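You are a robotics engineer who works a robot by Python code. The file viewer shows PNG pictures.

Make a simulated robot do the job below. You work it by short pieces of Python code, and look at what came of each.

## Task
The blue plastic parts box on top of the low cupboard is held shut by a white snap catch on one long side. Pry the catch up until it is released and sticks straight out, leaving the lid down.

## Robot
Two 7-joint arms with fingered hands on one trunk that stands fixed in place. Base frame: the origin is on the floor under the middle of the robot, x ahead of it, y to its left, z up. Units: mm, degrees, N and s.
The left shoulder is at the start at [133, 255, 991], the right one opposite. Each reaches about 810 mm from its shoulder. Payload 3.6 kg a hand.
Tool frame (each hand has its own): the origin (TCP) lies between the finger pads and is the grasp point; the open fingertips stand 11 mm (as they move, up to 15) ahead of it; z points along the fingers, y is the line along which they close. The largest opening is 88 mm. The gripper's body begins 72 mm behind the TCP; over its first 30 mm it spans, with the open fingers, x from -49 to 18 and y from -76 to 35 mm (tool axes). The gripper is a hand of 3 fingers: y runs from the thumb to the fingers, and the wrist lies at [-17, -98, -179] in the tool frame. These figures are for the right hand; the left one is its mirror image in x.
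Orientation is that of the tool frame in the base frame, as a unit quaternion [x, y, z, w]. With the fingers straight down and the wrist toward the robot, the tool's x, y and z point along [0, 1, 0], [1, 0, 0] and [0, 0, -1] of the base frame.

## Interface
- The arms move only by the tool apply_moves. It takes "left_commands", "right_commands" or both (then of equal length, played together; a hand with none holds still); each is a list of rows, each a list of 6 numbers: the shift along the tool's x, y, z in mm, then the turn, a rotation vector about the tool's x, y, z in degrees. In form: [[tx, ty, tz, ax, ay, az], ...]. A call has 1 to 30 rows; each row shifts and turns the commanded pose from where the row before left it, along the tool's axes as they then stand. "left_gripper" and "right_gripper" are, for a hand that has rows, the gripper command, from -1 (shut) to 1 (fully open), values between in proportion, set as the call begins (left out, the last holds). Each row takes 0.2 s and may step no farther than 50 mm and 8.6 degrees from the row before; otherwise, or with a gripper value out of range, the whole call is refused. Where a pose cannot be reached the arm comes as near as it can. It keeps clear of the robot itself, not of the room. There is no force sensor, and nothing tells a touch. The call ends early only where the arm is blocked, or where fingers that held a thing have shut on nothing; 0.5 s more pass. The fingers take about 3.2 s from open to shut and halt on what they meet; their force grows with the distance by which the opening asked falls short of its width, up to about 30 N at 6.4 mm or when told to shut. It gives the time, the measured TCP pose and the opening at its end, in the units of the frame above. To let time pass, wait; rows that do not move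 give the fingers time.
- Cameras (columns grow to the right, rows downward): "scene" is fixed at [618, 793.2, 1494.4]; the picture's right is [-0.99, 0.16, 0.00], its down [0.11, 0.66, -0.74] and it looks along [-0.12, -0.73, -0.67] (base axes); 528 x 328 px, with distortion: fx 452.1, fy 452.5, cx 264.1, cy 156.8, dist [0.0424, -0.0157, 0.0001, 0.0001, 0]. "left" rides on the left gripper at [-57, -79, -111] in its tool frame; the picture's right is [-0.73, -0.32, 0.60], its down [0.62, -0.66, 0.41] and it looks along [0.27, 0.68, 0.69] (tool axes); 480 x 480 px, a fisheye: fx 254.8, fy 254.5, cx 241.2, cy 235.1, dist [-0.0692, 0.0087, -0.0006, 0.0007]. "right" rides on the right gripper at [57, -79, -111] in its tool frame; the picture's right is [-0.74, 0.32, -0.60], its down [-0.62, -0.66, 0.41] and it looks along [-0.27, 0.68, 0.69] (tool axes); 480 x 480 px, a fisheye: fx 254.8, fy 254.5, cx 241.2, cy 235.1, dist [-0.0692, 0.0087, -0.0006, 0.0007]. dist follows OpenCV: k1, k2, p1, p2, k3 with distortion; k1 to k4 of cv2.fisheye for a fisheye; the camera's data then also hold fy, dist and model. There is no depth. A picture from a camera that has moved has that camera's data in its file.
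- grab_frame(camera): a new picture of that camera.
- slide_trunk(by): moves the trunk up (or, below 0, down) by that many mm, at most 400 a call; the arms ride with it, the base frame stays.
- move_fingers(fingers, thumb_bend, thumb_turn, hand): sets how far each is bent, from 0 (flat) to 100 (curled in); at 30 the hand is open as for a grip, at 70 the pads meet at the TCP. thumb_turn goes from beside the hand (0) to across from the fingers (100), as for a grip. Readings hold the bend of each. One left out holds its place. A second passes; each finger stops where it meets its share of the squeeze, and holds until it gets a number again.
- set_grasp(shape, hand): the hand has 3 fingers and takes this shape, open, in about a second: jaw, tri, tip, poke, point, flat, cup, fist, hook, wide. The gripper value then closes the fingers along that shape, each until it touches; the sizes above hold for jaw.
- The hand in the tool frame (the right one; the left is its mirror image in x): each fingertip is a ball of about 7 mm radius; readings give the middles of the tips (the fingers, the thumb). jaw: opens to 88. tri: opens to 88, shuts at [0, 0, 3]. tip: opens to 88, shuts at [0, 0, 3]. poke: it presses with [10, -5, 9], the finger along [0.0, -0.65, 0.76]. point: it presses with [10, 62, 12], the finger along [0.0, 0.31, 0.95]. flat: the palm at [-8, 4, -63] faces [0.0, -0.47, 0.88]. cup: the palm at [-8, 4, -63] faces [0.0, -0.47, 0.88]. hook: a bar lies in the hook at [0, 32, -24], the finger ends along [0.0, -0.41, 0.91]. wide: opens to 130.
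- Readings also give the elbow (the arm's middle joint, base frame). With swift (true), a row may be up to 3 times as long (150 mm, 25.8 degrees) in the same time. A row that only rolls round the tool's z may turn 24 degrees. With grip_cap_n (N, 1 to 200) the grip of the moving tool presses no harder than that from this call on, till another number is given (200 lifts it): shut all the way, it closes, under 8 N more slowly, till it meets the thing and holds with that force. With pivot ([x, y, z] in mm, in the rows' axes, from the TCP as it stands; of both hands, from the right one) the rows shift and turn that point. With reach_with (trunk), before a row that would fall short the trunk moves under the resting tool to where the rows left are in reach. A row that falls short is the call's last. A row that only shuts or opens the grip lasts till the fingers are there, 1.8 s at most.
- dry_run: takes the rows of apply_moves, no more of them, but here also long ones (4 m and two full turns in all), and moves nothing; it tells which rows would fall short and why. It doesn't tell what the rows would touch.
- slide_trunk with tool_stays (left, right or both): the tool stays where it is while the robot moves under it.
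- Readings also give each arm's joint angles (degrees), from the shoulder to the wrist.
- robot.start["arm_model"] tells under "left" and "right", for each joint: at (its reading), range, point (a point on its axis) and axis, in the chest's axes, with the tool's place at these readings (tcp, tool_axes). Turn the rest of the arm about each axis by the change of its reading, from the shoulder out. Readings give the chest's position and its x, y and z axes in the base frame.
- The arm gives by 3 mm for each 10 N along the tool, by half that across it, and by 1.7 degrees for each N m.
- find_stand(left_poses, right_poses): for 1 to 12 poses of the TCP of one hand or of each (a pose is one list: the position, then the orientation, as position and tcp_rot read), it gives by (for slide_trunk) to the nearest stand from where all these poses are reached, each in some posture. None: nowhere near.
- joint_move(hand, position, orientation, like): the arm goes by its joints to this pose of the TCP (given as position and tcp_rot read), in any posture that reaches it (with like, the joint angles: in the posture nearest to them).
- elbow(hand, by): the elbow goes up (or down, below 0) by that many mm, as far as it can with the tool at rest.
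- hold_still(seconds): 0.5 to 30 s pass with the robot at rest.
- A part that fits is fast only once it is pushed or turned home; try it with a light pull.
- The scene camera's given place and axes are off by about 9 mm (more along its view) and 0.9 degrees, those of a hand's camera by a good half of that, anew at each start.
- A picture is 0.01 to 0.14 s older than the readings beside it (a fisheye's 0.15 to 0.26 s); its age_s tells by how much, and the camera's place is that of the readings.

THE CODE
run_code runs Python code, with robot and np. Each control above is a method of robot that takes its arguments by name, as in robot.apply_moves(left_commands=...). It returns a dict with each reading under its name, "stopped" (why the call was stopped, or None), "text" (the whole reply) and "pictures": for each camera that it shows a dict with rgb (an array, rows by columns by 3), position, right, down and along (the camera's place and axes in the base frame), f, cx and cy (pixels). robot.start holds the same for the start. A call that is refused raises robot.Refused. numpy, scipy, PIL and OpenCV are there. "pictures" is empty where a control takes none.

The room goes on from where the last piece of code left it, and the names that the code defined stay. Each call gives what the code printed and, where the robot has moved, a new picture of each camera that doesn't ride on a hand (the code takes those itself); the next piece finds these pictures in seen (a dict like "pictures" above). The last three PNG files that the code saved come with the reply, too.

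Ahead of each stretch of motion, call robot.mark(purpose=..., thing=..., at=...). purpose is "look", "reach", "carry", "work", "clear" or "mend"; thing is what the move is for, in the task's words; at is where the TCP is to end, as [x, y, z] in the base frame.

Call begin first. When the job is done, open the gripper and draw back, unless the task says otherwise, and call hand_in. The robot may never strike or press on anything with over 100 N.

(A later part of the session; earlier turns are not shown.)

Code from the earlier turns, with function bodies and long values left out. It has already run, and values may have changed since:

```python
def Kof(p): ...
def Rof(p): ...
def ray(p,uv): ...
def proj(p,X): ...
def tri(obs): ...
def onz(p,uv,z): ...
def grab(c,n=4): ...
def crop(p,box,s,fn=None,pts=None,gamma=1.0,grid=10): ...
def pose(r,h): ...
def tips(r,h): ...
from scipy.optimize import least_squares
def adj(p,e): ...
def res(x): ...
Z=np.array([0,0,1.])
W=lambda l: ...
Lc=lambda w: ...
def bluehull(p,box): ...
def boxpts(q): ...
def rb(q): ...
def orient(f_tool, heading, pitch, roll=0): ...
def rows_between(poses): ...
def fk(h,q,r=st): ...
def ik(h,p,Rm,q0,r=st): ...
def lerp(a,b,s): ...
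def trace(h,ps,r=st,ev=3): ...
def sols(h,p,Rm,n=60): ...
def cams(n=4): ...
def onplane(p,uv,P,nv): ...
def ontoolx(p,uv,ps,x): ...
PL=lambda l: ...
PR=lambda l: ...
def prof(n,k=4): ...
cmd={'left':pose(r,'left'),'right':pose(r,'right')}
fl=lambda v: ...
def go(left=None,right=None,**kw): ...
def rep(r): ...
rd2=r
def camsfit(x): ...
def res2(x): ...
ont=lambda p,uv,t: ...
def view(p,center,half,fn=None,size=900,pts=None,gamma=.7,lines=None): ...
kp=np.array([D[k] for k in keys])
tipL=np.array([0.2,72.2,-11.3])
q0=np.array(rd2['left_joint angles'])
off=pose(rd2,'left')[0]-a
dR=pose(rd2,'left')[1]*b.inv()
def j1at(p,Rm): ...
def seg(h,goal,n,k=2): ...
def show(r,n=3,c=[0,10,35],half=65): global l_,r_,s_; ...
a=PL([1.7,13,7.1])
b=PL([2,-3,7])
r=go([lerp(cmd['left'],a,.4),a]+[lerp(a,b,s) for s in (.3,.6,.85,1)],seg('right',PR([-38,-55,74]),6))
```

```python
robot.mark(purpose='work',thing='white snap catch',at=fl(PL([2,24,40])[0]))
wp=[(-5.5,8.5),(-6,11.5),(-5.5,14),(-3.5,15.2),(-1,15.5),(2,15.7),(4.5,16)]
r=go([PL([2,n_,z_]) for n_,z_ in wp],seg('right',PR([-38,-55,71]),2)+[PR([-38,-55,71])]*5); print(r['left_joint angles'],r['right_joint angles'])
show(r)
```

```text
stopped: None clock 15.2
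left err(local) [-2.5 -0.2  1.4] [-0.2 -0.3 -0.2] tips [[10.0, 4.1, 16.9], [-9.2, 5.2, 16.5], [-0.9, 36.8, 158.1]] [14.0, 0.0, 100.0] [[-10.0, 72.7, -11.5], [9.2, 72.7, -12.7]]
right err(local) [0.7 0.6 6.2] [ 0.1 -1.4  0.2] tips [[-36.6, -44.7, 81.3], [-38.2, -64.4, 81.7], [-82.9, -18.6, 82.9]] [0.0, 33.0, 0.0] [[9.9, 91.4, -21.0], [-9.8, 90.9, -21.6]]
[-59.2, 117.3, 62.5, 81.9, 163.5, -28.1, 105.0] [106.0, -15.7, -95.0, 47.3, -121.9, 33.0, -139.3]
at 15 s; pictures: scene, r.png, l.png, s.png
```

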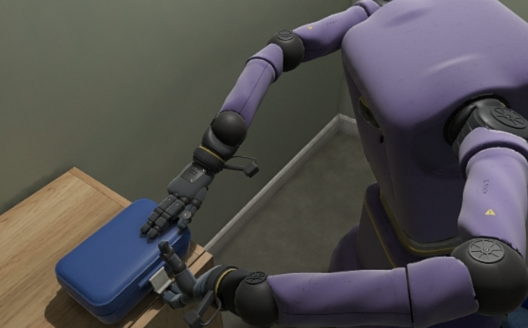

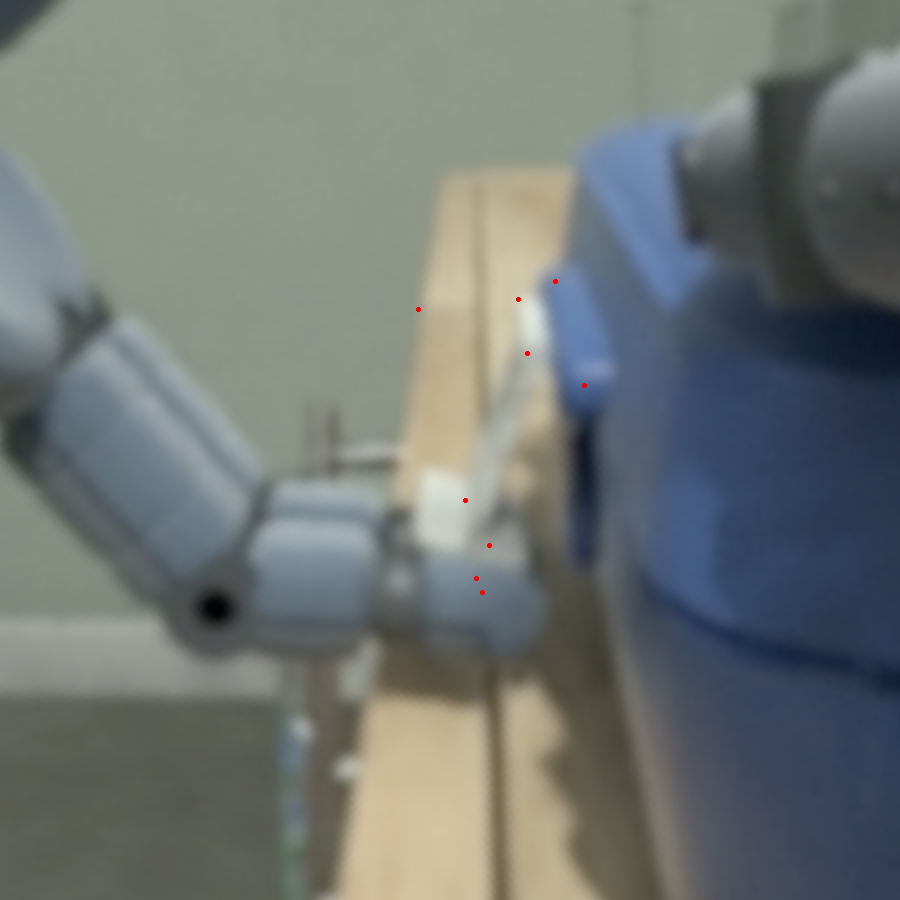

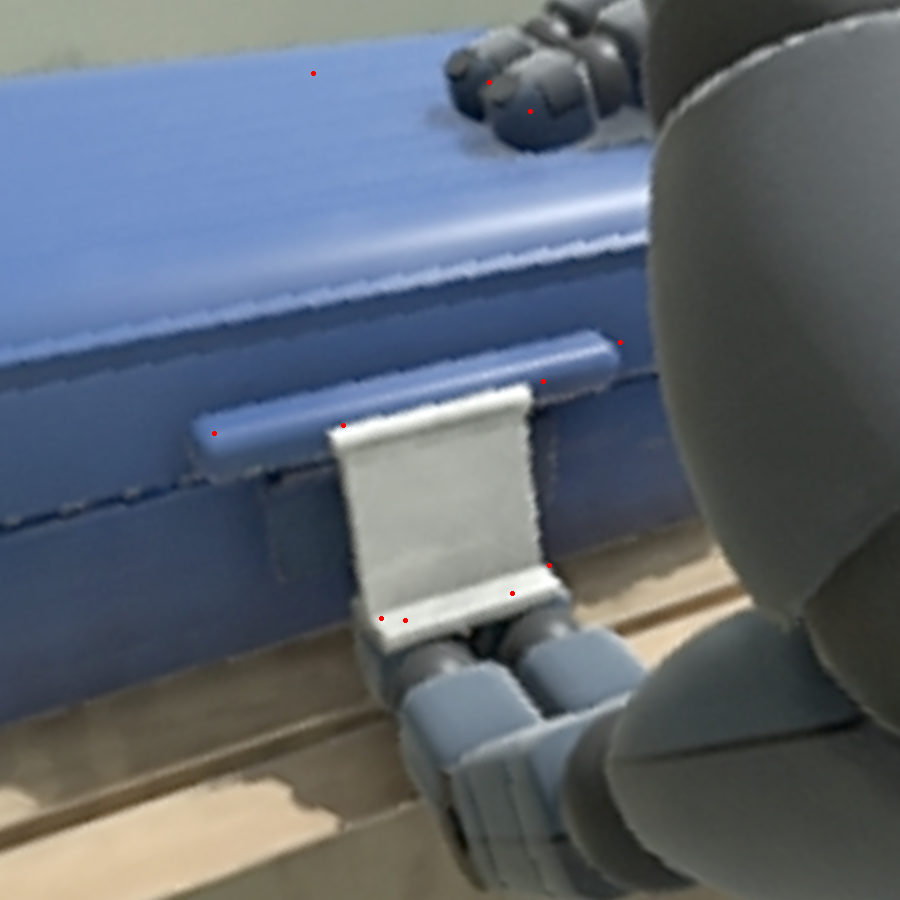

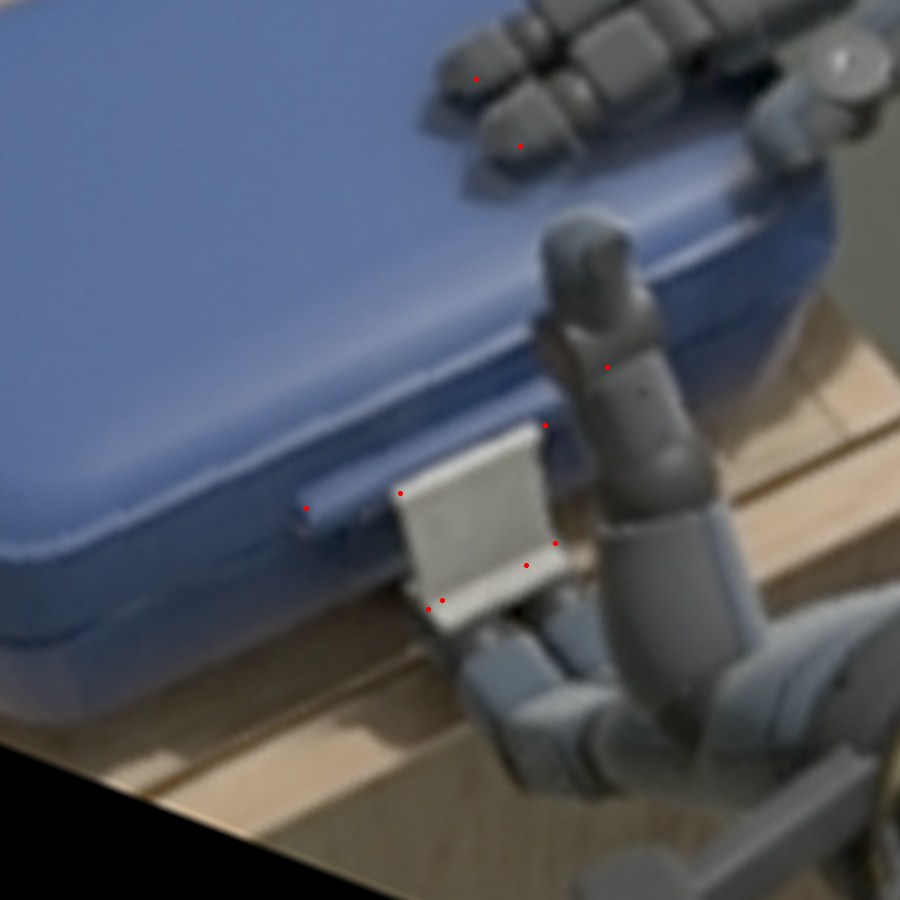

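```python
hn,hz=-1.5,51
arc=lambda a,Rr: PL([2.7,hn+Rr*np.sin(np.radians(a)),hz-Rr*np.cos(np.radians(a))-0.7])
r=go([arc(a,34.6) for a in (14,19,24,29,34,38)]); print(r['left_joint angles'])
show(r)
```

```text
stopped: None clock 16.9
left err(local) [-1.1  0.8  1.6] [ 0.1 -0.4  0.1] tips [[12.3, 21.0, 25.7], [-8.6, 20.5, 26.5], [1.0, 52.8, 165.6]] [16.0, 0.0, 100.0] [[-10.1, 71.2, -11.2], [10.8, 70.4, -10.8]]
right err(local) [ 1.1 -3.1  8.3] [ 0.  -1.6 -0.4] tips [[-37.4, -48.6, 82.6], [-38.0, -68.8, 81.7], [-82.4, -22.6, 85.0]] [0.0, 33.0, 0.0] [[10.4, 90.0, -20.4], [-9.8, 90.2, -19.4]]
[-56.3, 114.7, 60.7, 83.6, 161.6, -29.4, 106.8]
at 17 s; pictures: scene, r.png, l.png, s.png
```

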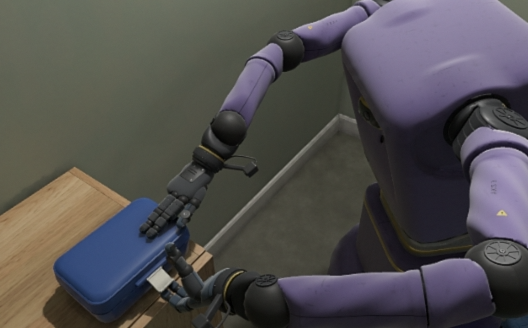

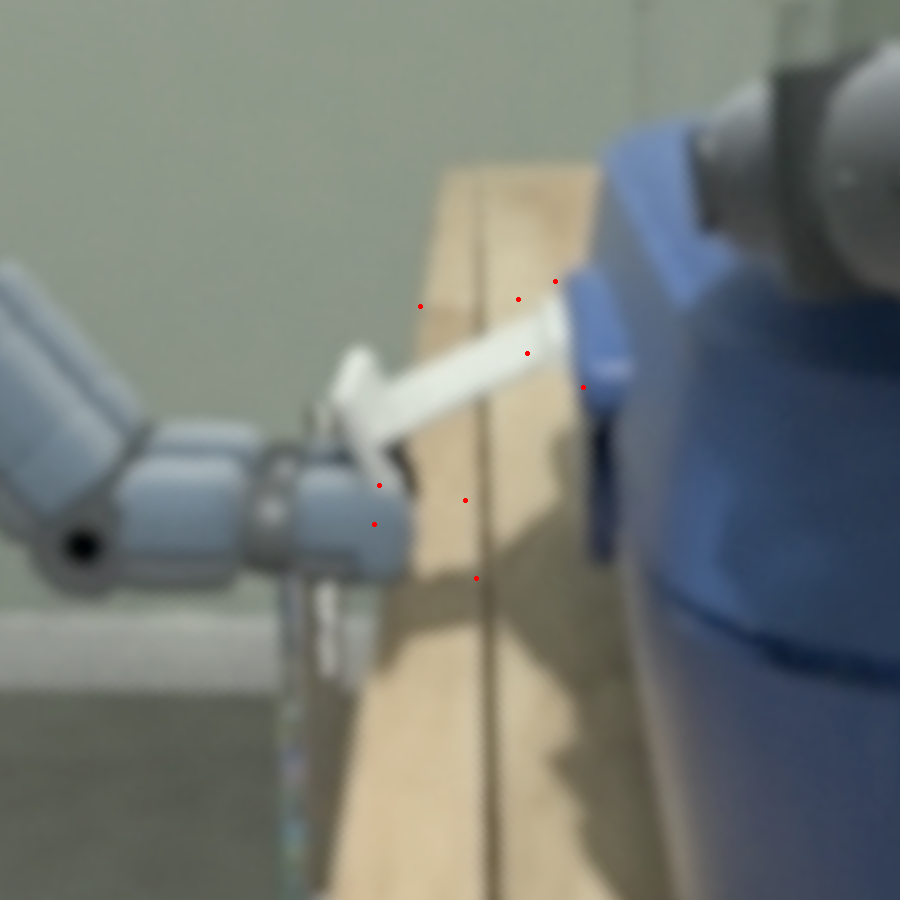

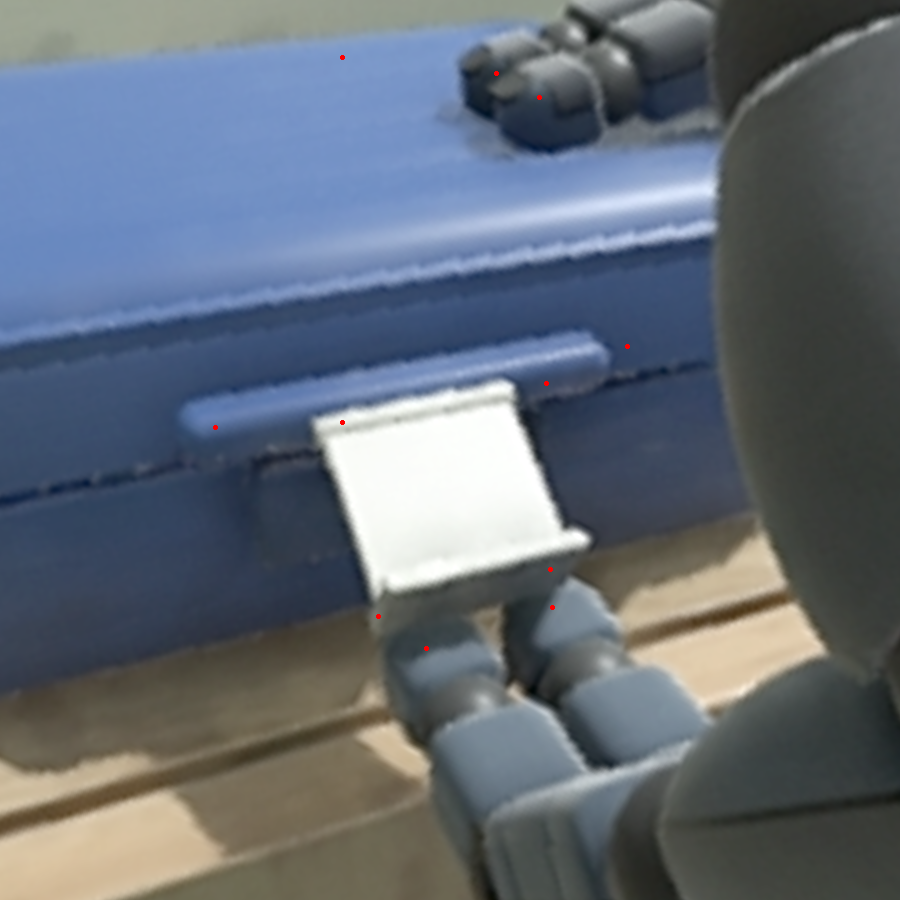

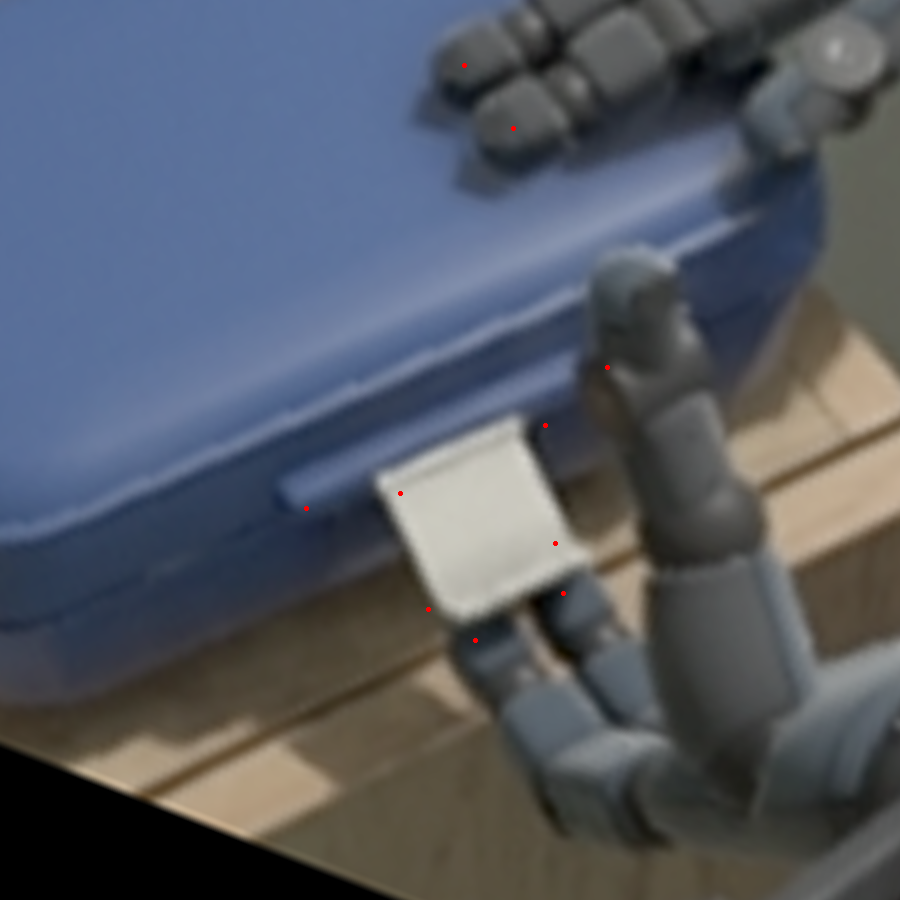

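```python
def vuv(p,center,half,xy,size=900):
    o=p['position']; a=W(center)-o; a/=np.linalg.norm(a); rt=np.cross(a,Z); rt/=np.linalg.norm(rt); dn=np.cross(a,rt)
    return (p,proj(p,W(center)+rt*(xy[0]/size*2-1)*half+dn*(xy[1]/size*2-1)*half)[0])
vr=lambda xy:vuv(r_,[0,10,35],65,xy); vl=lambda xy:vuv(l_,[0,0,45],70,xy); vs=lambda xy:vuv(s_,[0,-10,45],90,xy)
for k,o in {'topR':[vr((562,348)),vl((511,385)),vs((518,420))],'topL':[vr((556,298)),vl((315,424)),vs((378,481))],
 'lipR':[vr((333,402)),vl((590,538)),vs((588,555))],'lipL':[vr((355,348)),vl((384,587)),vs((455,618))],'hookL':[vl((374,628)),vs((443,622))]}.items():
    X,e=tri(o); print(k,Lc(X),e)
print([ont(*vr(xy),-13.5) for xy in [(545,362),(385,442),(392,482),(372,525)]])
```

```text
topR [-12.4  -4.8  52.3] [0.7, 0.8, 0.2]
topL [19.5 -5.4 52.7] [1.0, 1.3, 0.6]
lipR [-10.4  26.1  44.3] [0.5, 1.0, 0.6]
lipL [20.1 25.6 44.8] [0.9, 1.2, 0.5]
hookL [17.3 14.8 27. ] [1.1, 1.1]
[array([-13.5,  -2.9,  51.2]), array([-13.5,  18.6,  40. ]), array([-13.5,  17.7,  34.3]), array([-13.5,  20.5,  28.1])]
at 17 s; pictures: none, as the robot has not moved
```

```python
robot.mark(purpose='work',thing='white snap catch',at=fl(PL([2.7,25,35.3])[0]))
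r=go([PL([2.7,n_,z_]) for n_,z_ in [(20.9,25.7),(22.5,28.6),(24,31.8),(25,35.3)]])
show(r)
```

```text
stopped: None clock 18.3
left err(local) [-4.4 -0.4  3.5] [-0.2 -0.1 -0.1] tips [[8.9, 23.9, 39.2], [-10.9, 23.2, 39.6], [-1.9, 57.0, 179.5]] [15.0, 0.0, 100.0] [[-10.2, 71.9, -10.7], [9.6, 71.6, -10.0]]
right err(local) [ 1.  -3.4  9.2] [ 0.1 -1.8 -0.3] tips [[-39.3, -48.2, 81.0], [-39.7, -68.9, 80.8], [-82.7, -22.9, 86.1]] [1.0, 33.0, 0.0] [[10.9, 87.4, -18.4], [-9.7, 88.0, -18.0]]
at 18 s; pictures: scene, r.png, l.png, s.png
```

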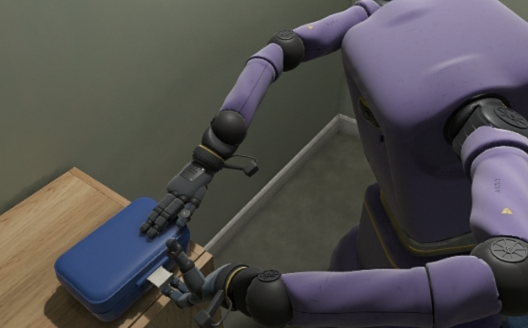

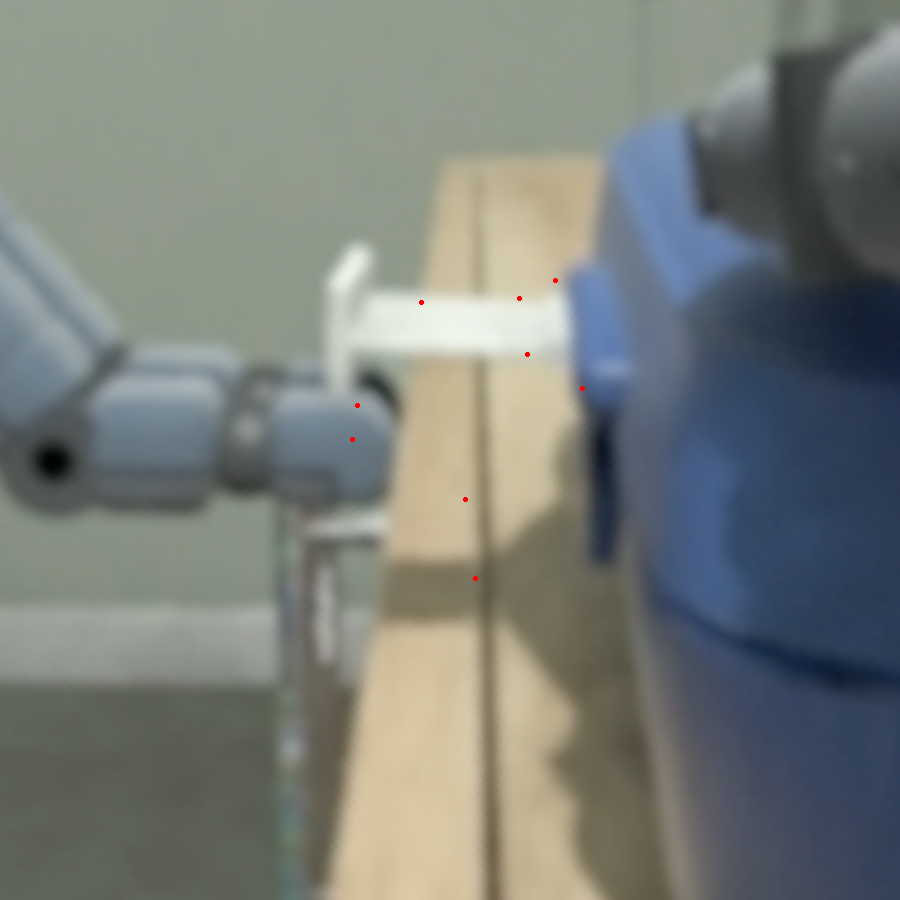

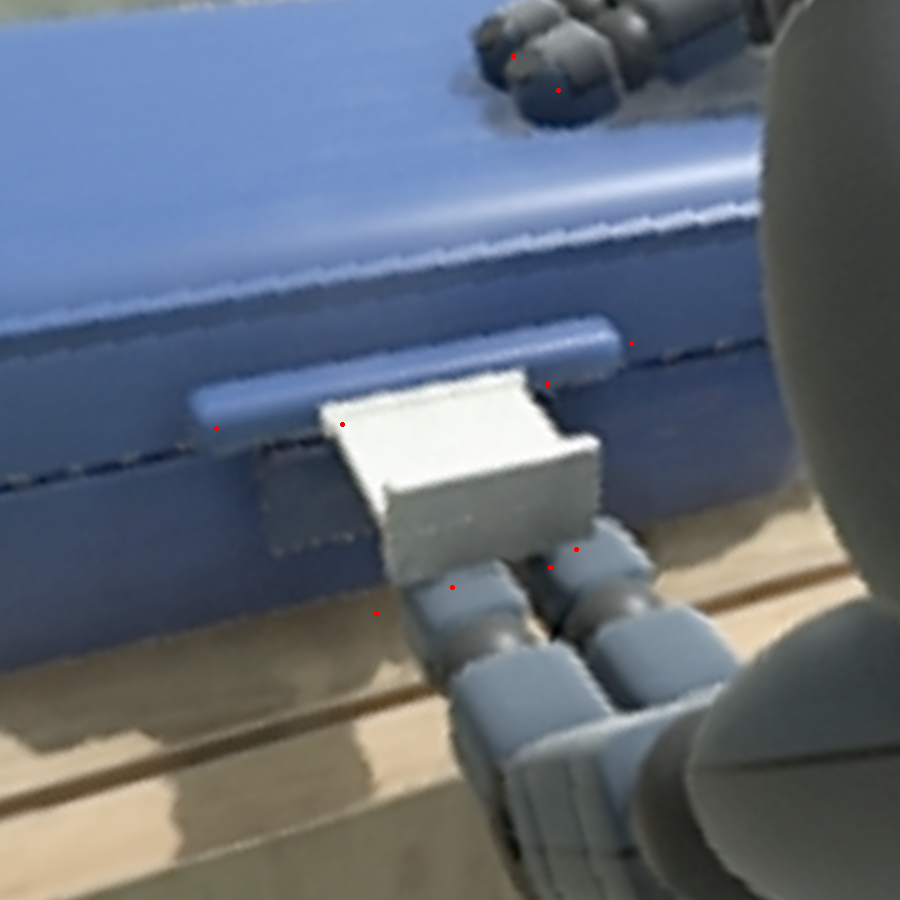

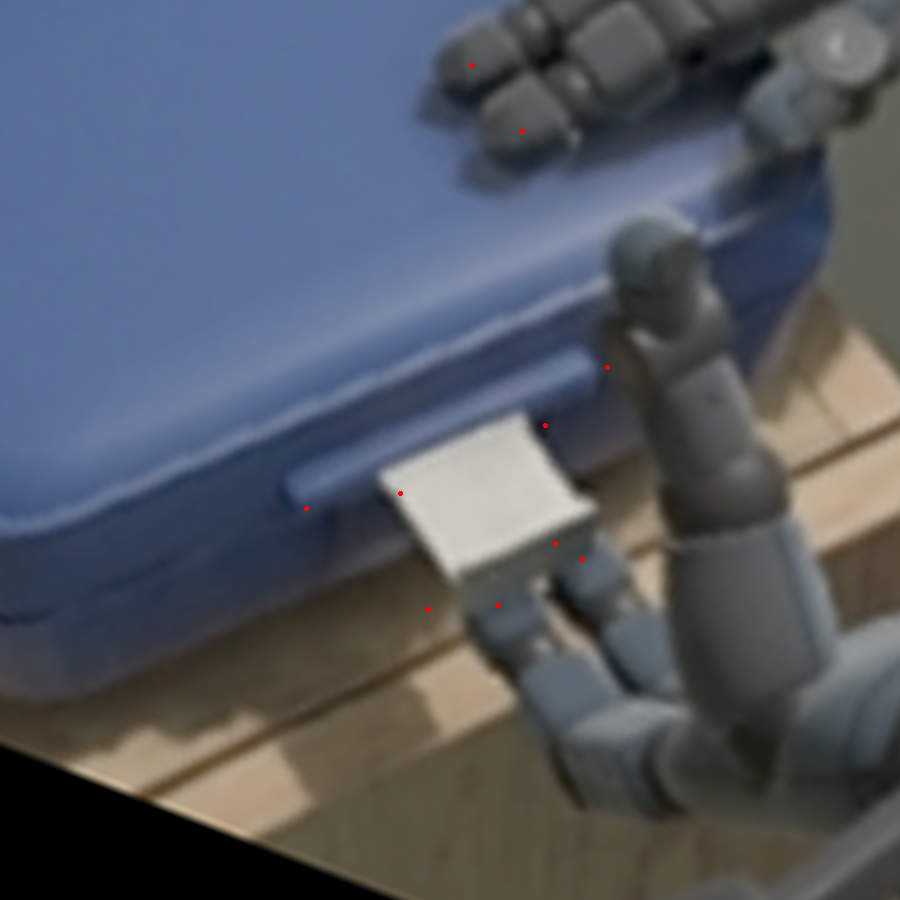

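```python
path=[PL([2.7,n_,z_]) for n_,z_ in [(26,31),(31,27),(44,26),(66,31),(92,41),(114,51),(128,58),(134,61)]]
d=robot.dry_run(left_commands=rows_between([cmd['left']]+path)); print(d['text'])
if 'every row is in reach' in d['text']:
    robot.mark(purpose='clear',thing='white snap catch',at=fl(path[-1][0]))
    r=go(path); show(r)
```

```text
every row is in reach
left fingertips at the last pose, as now bent (base frame): [[650.0, 439.0, 861.0], [636.0, 425.0, 861.0], [619.0, 455.0, 1002.0]]
stopped: None clock 21.2
left err(local) [-3.1 -1.   2.4] [-0.2 -0.1 -0.1] tips [[9.5, 131.1, 62.5], [-9.9, 132.6, 62.0], [-0.6, 165.4, 204.1]] [14.0, 0.0, 100.0] [[-9.6, 73.4, -9.8], [9.8, 73.5, -11.5]]
right err(local) [ 1.5 -1.7  9.4] [ 0.1 -1.5 -0.2] tips [[-37.5, -46.9, 82.6], [-38.4, -67.2, 83.1], [-81.9, -21.0, 86.1]] [0.0, 33.0, 0.0] [[10.4, 89.0, -19.8], [-9.9, 89.4, -20.3]]
at 21 s; pictures: scene, r.png, l.png, s.png
```

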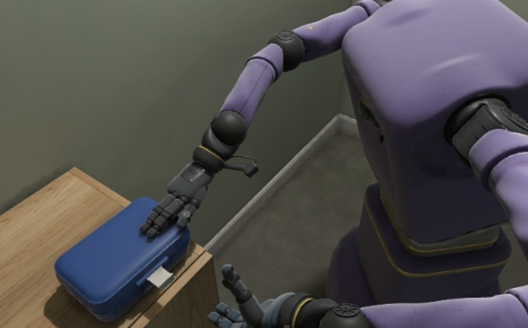

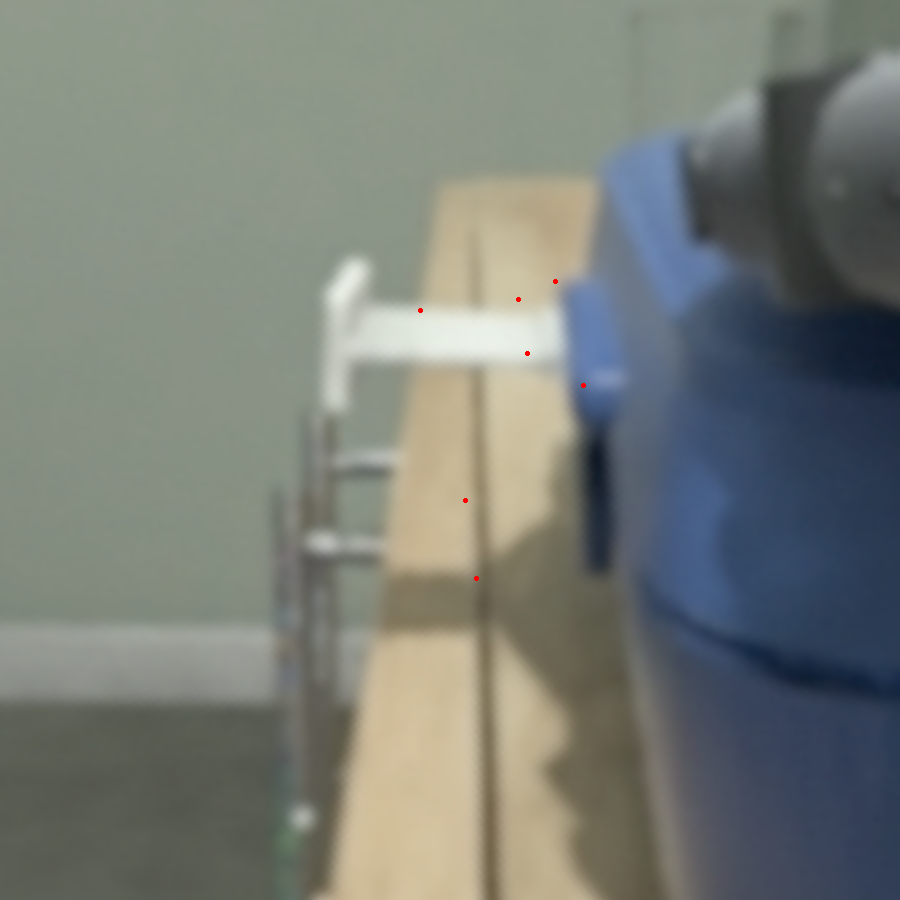

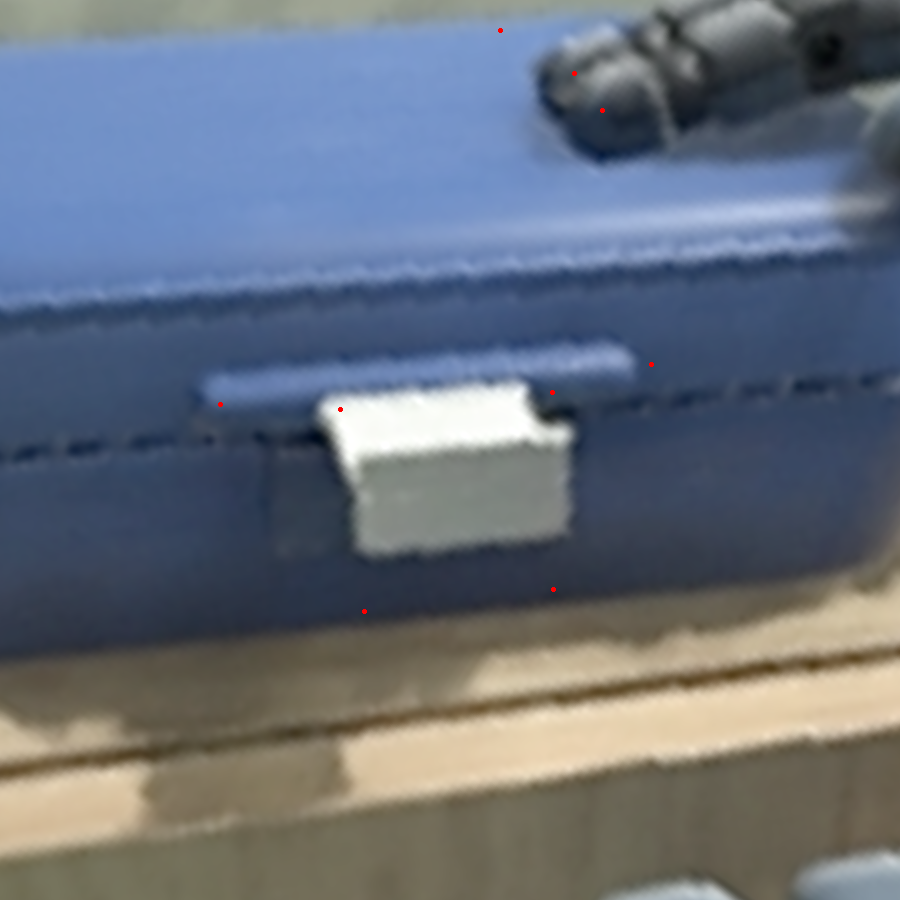

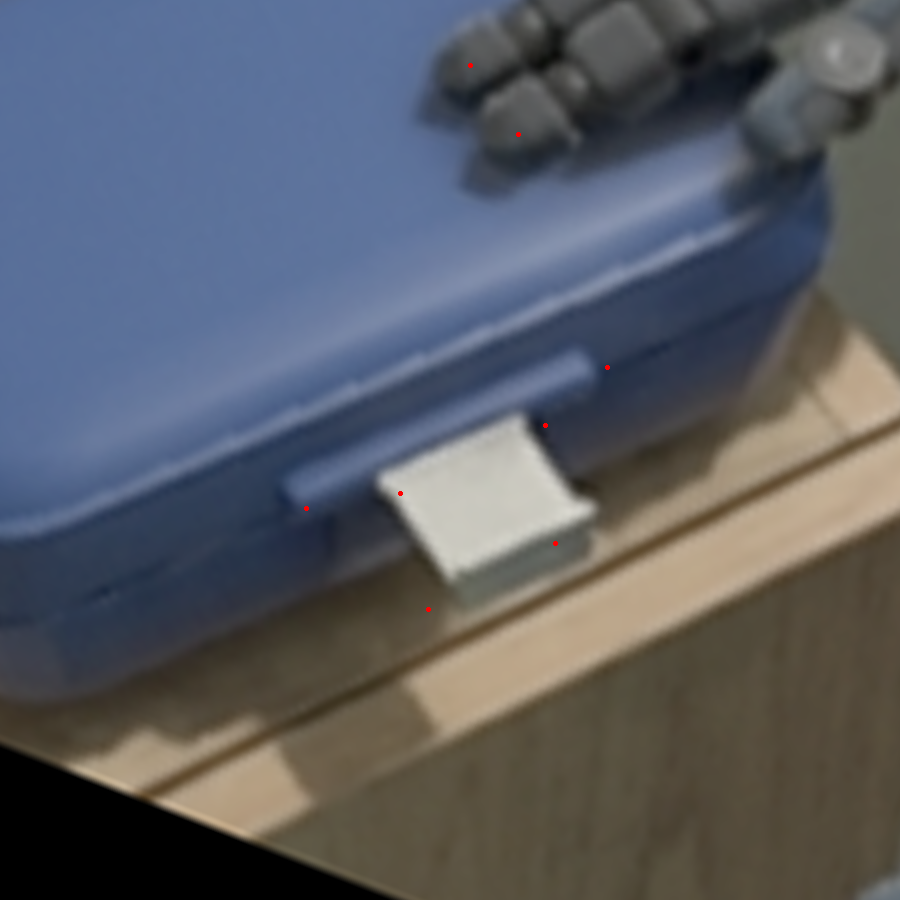

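```python
path=[PR(l) for l in [(-38,-56,79),(-40,-57,93),(-50,-59,114),(-72,-62,139),(-102,-67,164),(-132,-72,184),(-153,-75,197),(-162,-77,202)]]
d=robot.dry_run(right_commands=rows_between([cmd['right']]+path)); print(d['text'])
if 'every row is in reach' in d['text']:
    robot.mark(purpose='clear',thing='lid of the blue parts box',at=fl(path[-1][0]))
    r=go(right=path); show(r,half=110)
```

```text
every row is in reach
right fingertips at the last pose, as now bent (base frame): [[668.0, 174.0, 1003.0], [682.0, 160.0, 1003.0], [618.0, 162.0, 1007.0]]
stopped: None clock 23.9
left err(local) [-3.  -1.2  2.3] [-0.3 -0.  -0.1] tips [[9.6, 130.8, 62.5], [-9.8, 132.3, 62.0], [-0.4, 165.5, 204.0]] [14.0, 0.0, 100.0] [[-9.6, 73.4, -9.8], [9.8, 73.5, -11.5]]
right err(local) [-0.3  0.   1.9] [-0.2 -0.   0. ] tips [[-160.6, -67.3, 203.7], [-161.9, -87.6, 203.6], [-206.5, -41.0, 208.6]] [0.0, 33.0, 0.0] [[9.9, 90.3, -18.8], [-10.4, 90.0, -18.8]]
at 24 s; pictures: scene, r.png, l.png, s.png
```

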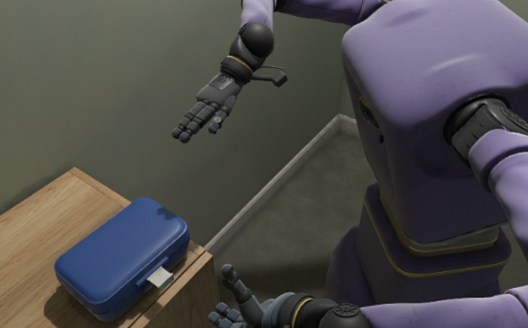

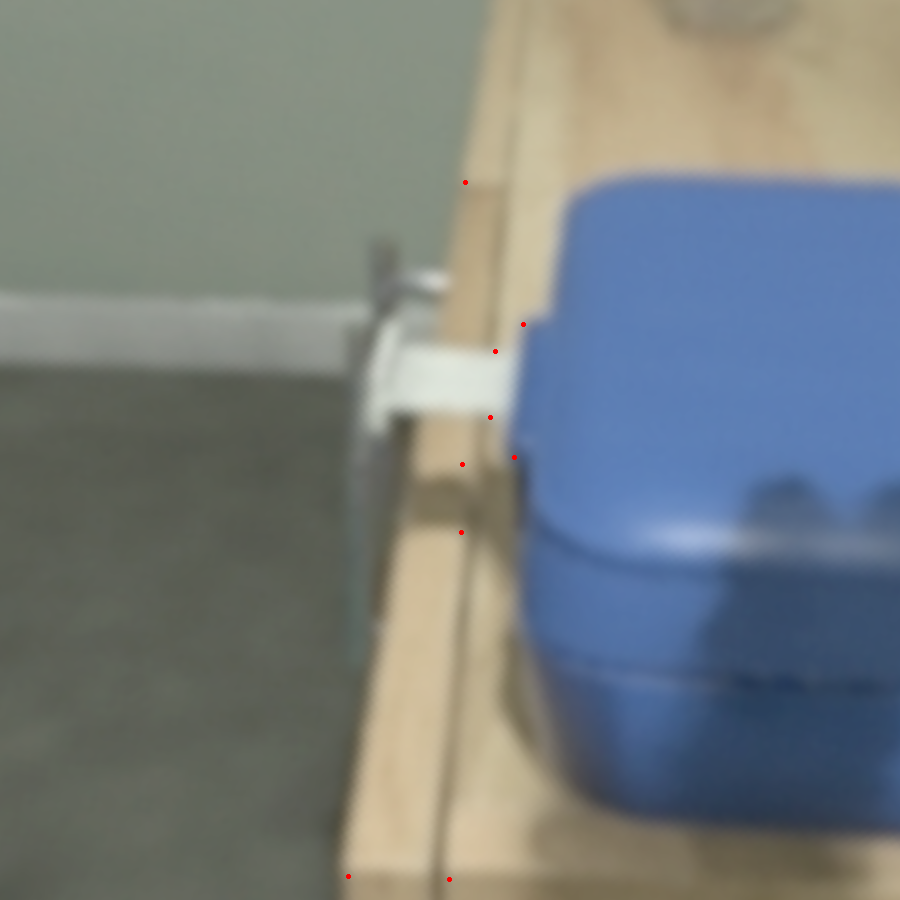

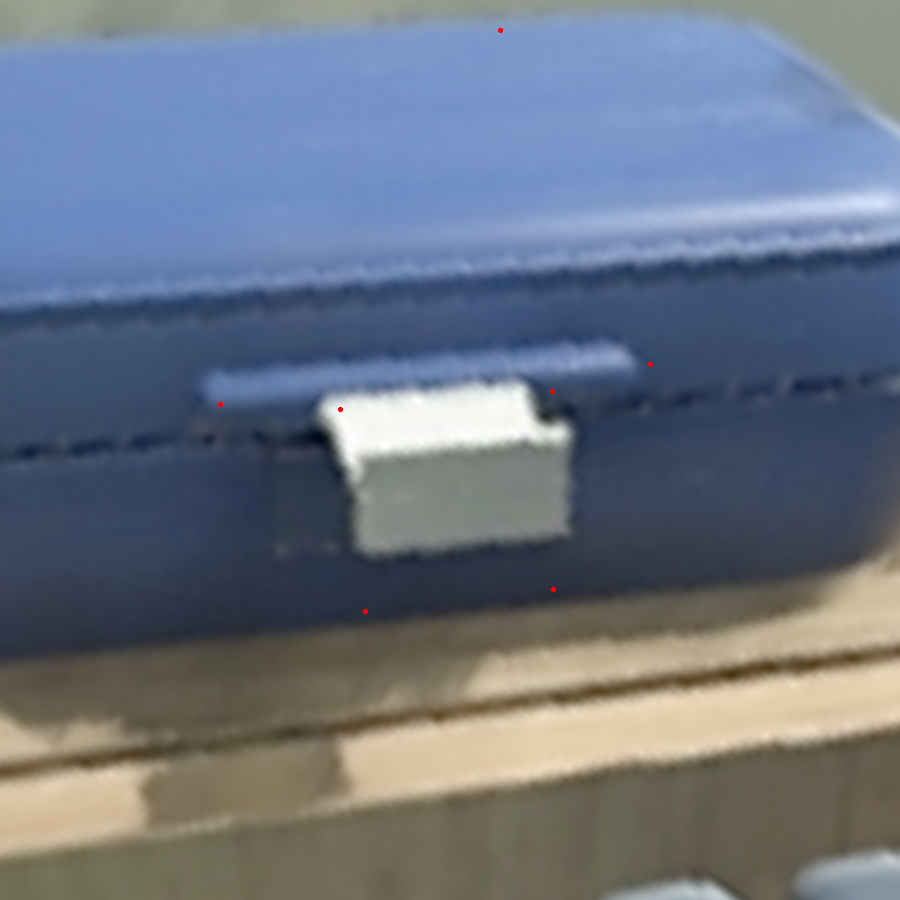

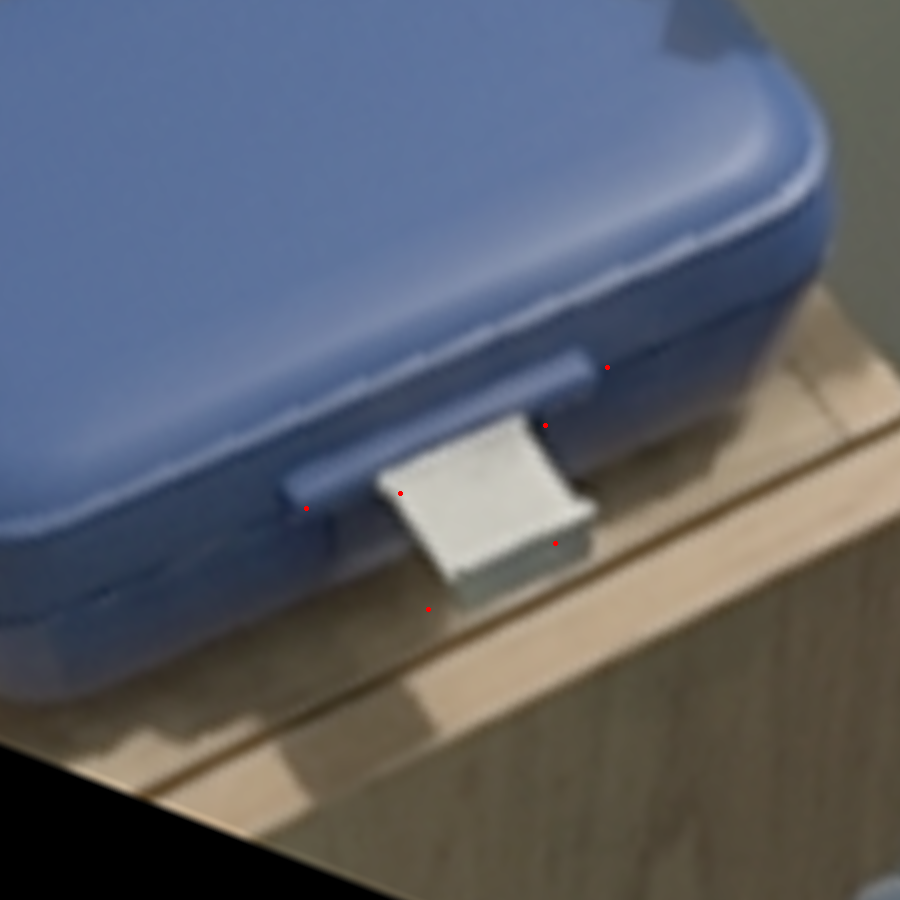

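Request:
hand_in()

```text
Handed in.
```

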